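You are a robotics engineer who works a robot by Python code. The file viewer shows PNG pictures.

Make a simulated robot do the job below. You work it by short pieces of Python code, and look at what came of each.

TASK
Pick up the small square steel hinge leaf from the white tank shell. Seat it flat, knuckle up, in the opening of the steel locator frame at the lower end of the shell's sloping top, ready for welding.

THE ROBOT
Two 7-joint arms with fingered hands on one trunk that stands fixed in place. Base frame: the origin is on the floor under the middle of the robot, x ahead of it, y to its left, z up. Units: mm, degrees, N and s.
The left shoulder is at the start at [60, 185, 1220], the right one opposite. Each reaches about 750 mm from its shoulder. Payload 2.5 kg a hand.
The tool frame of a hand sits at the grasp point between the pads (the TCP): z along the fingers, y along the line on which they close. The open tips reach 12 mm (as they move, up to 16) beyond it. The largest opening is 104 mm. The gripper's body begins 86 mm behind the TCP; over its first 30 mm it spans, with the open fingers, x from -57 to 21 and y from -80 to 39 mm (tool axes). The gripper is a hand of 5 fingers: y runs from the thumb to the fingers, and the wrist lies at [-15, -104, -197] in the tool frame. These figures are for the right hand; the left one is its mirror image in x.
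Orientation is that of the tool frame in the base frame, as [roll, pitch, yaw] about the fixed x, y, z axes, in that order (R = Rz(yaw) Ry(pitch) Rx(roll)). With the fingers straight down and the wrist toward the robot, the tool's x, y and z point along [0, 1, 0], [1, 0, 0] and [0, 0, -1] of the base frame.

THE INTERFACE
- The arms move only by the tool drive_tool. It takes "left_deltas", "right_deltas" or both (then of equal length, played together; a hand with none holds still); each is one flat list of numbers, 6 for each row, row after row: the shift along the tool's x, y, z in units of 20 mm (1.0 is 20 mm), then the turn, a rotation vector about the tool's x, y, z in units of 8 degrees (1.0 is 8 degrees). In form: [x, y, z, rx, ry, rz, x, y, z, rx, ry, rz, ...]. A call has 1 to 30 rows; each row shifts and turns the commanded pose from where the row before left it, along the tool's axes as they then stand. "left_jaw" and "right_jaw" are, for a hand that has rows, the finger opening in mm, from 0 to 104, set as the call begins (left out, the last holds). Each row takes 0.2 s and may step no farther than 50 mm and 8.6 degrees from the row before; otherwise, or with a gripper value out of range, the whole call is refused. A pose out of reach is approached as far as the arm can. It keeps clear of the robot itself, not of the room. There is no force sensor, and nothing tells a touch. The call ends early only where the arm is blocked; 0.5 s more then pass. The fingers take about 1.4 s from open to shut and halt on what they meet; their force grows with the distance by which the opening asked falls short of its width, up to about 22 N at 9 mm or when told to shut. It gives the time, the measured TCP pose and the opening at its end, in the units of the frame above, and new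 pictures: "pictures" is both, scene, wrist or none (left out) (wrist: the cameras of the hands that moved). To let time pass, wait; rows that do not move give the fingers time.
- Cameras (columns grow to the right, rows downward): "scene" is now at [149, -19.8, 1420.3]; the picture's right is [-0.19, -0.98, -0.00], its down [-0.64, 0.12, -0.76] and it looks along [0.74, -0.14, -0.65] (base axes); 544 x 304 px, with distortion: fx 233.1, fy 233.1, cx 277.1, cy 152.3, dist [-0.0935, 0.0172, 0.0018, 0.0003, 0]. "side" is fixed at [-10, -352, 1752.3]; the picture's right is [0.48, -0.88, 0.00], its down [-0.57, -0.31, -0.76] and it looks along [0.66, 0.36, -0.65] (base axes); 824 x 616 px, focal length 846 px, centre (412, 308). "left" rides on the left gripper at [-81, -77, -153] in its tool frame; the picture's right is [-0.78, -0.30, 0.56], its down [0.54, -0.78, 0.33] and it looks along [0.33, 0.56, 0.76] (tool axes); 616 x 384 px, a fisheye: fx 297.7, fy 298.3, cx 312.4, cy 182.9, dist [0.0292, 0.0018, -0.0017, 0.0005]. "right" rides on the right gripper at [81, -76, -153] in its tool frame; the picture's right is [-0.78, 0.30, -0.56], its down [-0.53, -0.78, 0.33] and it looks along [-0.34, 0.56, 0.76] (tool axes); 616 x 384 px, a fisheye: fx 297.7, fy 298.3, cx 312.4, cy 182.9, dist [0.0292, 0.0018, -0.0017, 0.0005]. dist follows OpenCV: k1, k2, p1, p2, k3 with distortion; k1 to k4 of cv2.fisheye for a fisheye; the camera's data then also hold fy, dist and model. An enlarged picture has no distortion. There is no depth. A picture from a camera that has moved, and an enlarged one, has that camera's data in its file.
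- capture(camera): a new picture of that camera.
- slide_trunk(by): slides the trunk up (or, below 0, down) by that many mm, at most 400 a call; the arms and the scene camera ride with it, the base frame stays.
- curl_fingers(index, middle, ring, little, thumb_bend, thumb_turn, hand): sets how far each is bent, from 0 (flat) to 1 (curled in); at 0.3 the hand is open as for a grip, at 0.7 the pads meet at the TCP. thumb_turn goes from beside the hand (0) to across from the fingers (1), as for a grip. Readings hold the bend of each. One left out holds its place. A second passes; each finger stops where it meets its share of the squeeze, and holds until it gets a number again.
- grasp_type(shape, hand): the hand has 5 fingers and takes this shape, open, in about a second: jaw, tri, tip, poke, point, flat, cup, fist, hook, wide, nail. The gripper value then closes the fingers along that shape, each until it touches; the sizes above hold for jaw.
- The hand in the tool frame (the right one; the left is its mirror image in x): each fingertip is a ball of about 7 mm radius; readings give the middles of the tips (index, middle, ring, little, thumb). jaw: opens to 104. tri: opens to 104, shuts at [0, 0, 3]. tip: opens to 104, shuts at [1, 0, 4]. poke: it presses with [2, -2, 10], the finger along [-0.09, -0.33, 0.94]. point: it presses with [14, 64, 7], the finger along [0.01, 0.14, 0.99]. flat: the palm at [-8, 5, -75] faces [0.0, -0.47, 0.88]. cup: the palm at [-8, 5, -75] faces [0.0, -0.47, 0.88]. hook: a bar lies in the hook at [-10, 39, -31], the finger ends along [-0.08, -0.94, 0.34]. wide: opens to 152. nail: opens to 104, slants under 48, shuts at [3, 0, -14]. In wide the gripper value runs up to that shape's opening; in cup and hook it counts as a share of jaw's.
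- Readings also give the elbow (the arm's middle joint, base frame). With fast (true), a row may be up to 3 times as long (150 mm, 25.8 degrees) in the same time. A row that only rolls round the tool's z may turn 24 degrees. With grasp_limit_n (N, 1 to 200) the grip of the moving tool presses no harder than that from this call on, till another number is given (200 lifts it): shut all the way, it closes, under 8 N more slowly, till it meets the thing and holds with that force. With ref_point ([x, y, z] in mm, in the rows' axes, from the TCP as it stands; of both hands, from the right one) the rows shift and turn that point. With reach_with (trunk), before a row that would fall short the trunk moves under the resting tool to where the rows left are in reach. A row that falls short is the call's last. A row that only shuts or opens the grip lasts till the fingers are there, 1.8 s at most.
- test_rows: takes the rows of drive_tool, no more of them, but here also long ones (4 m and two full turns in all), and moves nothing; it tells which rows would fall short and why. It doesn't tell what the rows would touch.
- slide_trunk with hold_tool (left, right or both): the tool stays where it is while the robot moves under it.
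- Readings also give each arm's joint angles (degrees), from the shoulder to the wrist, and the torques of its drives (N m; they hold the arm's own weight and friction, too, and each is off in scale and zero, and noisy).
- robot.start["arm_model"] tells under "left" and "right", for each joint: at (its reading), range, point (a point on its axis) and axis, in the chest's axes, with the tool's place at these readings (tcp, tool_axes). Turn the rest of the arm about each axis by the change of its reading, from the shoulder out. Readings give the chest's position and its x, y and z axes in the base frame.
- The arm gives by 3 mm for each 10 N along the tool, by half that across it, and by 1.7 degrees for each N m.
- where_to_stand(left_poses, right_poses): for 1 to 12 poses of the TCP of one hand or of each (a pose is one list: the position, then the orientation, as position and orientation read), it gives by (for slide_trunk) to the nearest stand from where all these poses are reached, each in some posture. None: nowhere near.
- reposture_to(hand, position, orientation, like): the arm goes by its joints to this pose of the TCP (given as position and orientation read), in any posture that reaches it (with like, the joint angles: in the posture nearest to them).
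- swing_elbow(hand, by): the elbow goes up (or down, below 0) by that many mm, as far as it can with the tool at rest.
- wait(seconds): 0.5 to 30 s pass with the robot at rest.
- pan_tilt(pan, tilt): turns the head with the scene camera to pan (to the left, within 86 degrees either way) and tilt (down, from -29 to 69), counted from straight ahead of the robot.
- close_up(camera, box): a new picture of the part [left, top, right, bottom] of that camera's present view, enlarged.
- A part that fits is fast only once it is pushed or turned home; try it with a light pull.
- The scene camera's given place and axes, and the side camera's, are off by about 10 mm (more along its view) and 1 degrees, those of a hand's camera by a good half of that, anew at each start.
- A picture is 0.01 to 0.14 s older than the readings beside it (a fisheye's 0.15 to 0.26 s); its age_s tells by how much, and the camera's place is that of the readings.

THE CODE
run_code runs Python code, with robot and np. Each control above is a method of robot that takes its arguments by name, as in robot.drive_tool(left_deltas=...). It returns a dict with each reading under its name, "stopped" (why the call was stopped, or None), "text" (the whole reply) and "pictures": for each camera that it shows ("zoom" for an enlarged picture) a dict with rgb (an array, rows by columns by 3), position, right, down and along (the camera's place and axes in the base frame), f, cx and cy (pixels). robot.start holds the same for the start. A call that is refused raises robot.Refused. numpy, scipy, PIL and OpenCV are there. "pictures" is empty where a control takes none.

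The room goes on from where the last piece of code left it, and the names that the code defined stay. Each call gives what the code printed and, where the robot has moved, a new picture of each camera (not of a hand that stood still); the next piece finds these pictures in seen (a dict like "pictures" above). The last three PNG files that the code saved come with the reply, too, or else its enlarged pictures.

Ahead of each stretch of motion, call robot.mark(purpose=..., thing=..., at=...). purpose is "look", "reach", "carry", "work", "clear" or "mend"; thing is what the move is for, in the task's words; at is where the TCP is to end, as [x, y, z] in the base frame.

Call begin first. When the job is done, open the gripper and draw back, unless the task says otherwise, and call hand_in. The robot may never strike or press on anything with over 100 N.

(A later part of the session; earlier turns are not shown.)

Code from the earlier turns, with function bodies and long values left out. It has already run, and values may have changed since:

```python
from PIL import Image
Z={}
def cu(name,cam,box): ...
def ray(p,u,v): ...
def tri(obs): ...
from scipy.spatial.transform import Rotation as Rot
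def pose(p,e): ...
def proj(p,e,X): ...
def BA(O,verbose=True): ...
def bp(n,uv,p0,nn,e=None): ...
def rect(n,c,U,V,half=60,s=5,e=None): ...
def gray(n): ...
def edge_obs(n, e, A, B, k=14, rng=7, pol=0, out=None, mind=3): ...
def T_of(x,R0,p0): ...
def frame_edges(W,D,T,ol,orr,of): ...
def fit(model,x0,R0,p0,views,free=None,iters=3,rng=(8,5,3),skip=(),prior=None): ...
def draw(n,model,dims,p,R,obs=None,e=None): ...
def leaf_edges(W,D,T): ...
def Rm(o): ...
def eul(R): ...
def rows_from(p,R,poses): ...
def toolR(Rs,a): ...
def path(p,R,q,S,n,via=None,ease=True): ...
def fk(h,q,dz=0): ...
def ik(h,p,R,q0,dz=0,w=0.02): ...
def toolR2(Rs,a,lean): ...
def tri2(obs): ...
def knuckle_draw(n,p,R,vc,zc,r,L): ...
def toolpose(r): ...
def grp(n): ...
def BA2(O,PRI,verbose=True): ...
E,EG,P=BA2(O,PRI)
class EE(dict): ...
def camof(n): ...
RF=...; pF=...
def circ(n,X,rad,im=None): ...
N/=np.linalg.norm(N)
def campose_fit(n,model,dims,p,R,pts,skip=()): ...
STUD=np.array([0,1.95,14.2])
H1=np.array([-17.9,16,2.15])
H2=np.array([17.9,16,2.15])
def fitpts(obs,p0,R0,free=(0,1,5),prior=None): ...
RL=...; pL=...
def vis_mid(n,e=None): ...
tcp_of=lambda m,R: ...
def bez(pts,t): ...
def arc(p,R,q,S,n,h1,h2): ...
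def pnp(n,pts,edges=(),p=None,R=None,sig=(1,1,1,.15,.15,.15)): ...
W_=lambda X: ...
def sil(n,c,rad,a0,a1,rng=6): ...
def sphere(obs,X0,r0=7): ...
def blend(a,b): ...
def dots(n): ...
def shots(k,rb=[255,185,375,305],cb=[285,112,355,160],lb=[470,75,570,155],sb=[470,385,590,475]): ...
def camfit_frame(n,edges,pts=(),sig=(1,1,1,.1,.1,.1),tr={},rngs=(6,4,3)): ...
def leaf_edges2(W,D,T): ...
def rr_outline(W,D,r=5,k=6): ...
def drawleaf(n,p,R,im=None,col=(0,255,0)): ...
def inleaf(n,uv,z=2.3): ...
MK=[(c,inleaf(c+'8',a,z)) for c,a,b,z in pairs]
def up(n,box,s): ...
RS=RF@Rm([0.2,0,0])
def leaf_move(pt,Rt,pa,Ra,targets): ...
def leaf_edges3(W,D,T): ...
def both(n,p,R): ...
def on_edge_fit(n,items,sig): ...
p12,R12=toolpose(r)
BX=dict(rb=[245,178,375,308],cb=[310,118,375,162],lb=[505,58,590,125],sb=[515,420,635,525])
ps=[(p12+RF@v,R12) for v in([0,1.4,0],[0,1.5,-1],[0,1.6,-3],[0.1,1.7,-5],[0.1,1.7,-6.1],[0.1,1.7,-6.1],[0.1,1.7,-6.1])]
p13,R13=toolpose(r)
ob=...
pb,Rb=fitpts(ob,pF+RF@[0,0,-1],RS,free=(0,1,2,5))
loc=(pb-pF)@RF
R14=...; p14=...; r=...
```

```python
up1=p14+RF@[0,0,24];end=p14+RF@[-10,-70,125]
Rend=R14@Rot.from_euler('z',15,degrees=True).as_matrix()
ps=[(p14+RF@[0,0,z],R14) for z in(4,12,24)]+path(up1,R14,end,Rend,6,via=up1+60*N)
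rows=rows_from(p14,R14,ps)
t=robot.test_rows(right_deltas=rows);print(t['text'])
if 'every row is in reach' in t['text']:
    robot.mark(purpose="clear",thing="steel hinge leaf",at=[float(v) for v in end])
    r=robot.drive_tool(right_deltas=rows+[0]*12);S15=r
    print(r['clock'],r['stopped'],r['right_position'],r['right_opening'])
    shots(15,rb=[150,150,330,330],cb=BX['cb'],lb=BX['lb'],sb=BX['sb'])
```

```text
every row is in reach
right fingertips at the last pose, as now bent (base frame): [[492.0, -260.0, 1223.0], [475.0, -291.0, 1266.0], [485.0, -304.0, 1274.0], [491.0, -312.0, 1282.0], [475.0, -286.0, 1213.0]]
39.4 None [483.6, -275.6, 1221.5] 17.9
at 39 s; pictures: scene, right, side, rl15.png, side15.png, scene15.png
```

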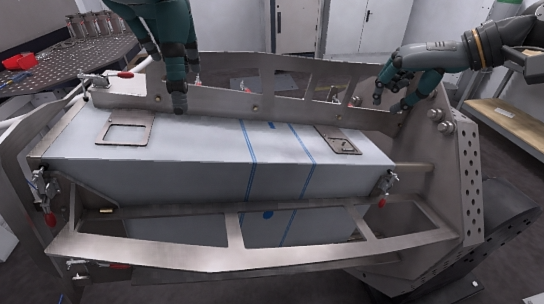

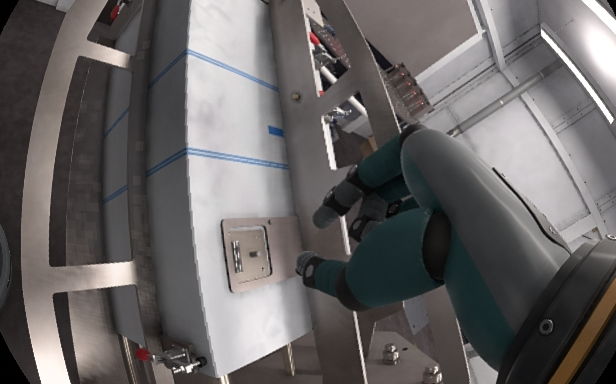

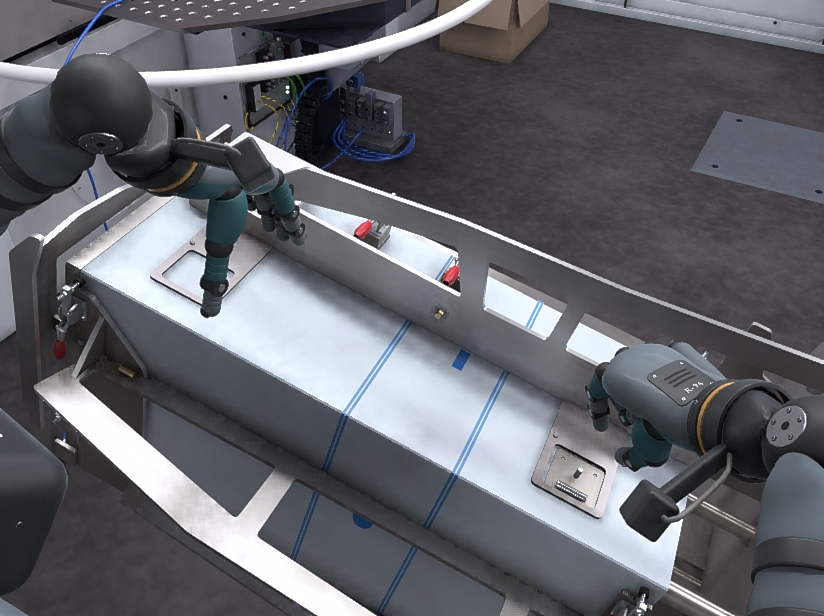

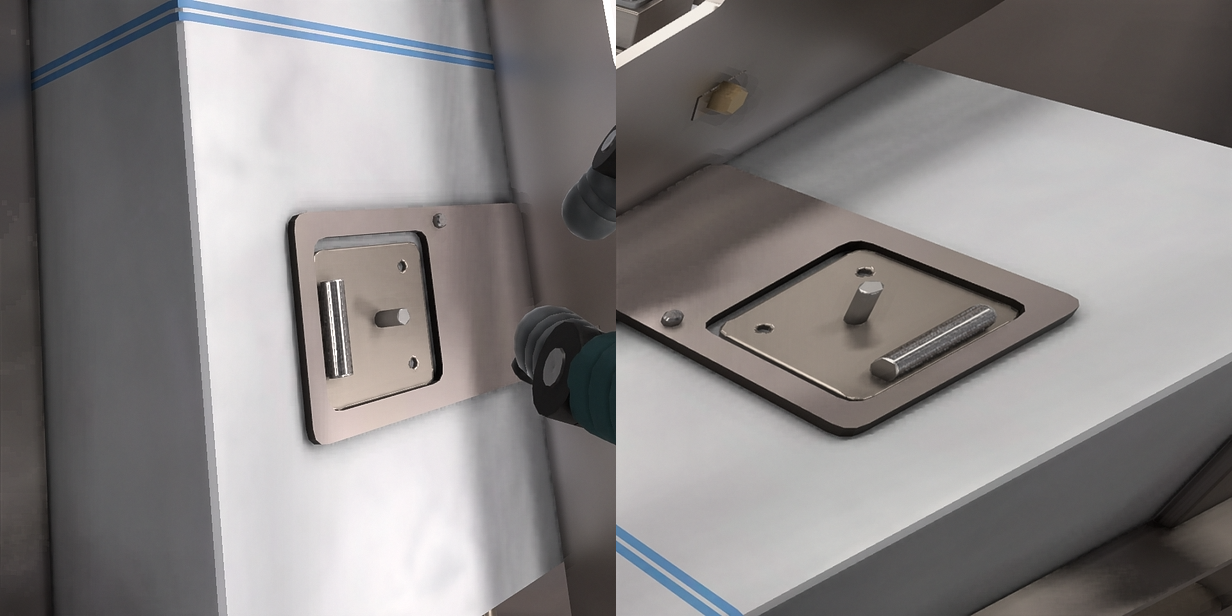

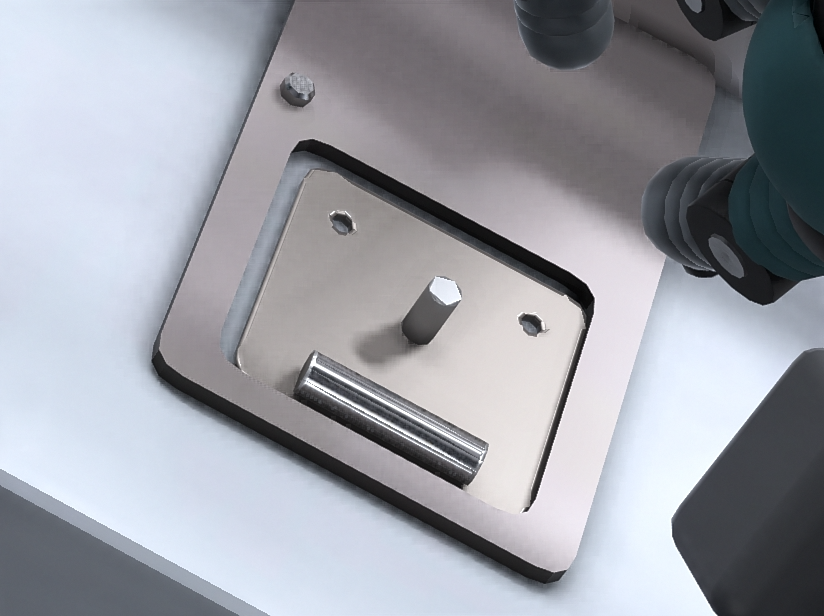

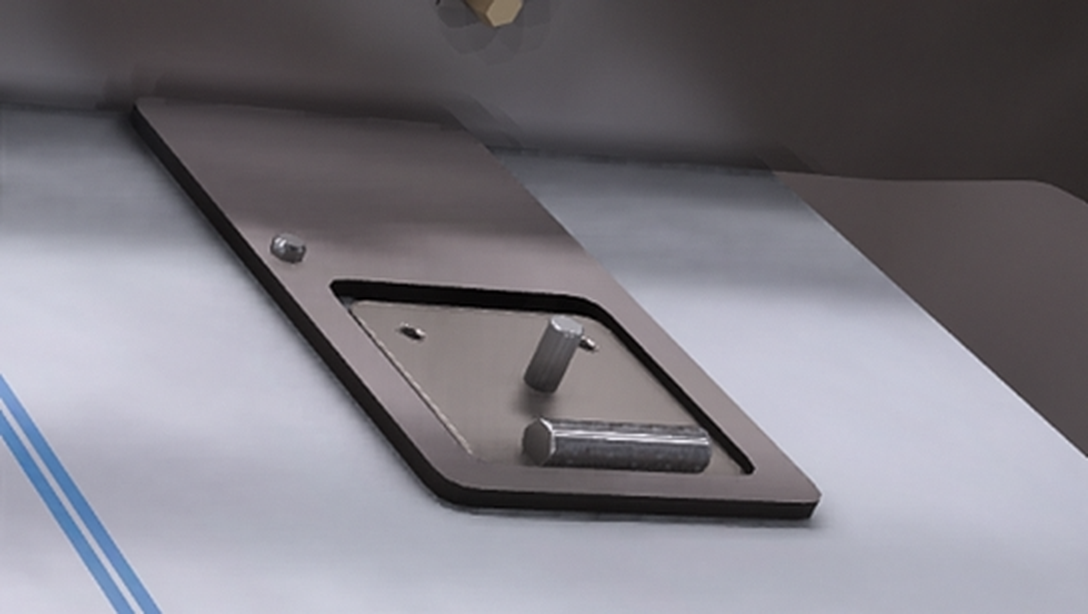

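```python
camfit_frame('c15',['of_t','of_b','ol_b','far_t','or_t'],pts=[(P['bolt'],(145,121))])
camfit_frame('l15',['of_t','of_b','ol_b','or_t'],pts=[(P['bolt'],(58,315))])
ob=[('s15',STUD,(446,290)),('s15',H1,(342,222)),('s15',H2,(531,323)),('c15',H1,(206,166)),('c15',STUD,(283,162)),('l15',H1,(148,328)),('l15',H2,(248,271)),('l15',STUD,(255,287)),('l15',MK[6][1],(268,369)),('c15',MK[11][1],(269.5,220.5))]
pb,Rb=fitpts(ob,pF+RF@[0,0,-1],RS,free=range(6));print((pb-pF)@RF,eul(RF.T@Rb),'leaf on shell before:',(pL-pF)@RF,eul(RF.T@RL))
print(np.abs(Z['s15']['rgb'][280:480,290:480].astype(int)-Z['s14']['rgb'][280:480,290:480]).mean())
```

```text
c15 de [-0.03 -0.05 -0.12  0.01  0.01  0.  ] rms 0.12 55
l15 de [ 1.35  2.27  0.08 -0.06 -0.    0.17] rms 0.17 54
fit [ 2.07 -0.9   0.21 -0.11 -0.21  0.01] res [-0.6 -0.1  0.3  0.5 -0.1 -0.1 -0.4  0.1  0.7 -0.4 -0.1 -0.3 -0.3  0.5  0.4 -0.9  0.  -0.5 -0.8  0.7]
[ 2.07 -0.9  -0.8 ] [ 0.09 -0.21  0.01] leaf on shell before: [-64.73   4.63  -1.09] [ 0.32 -0.05  0.37]
53.26074561403509
at 39 s; pictures: none, as the robot has not moved
```

Request:
hand_in()

```text
Handed in.
```

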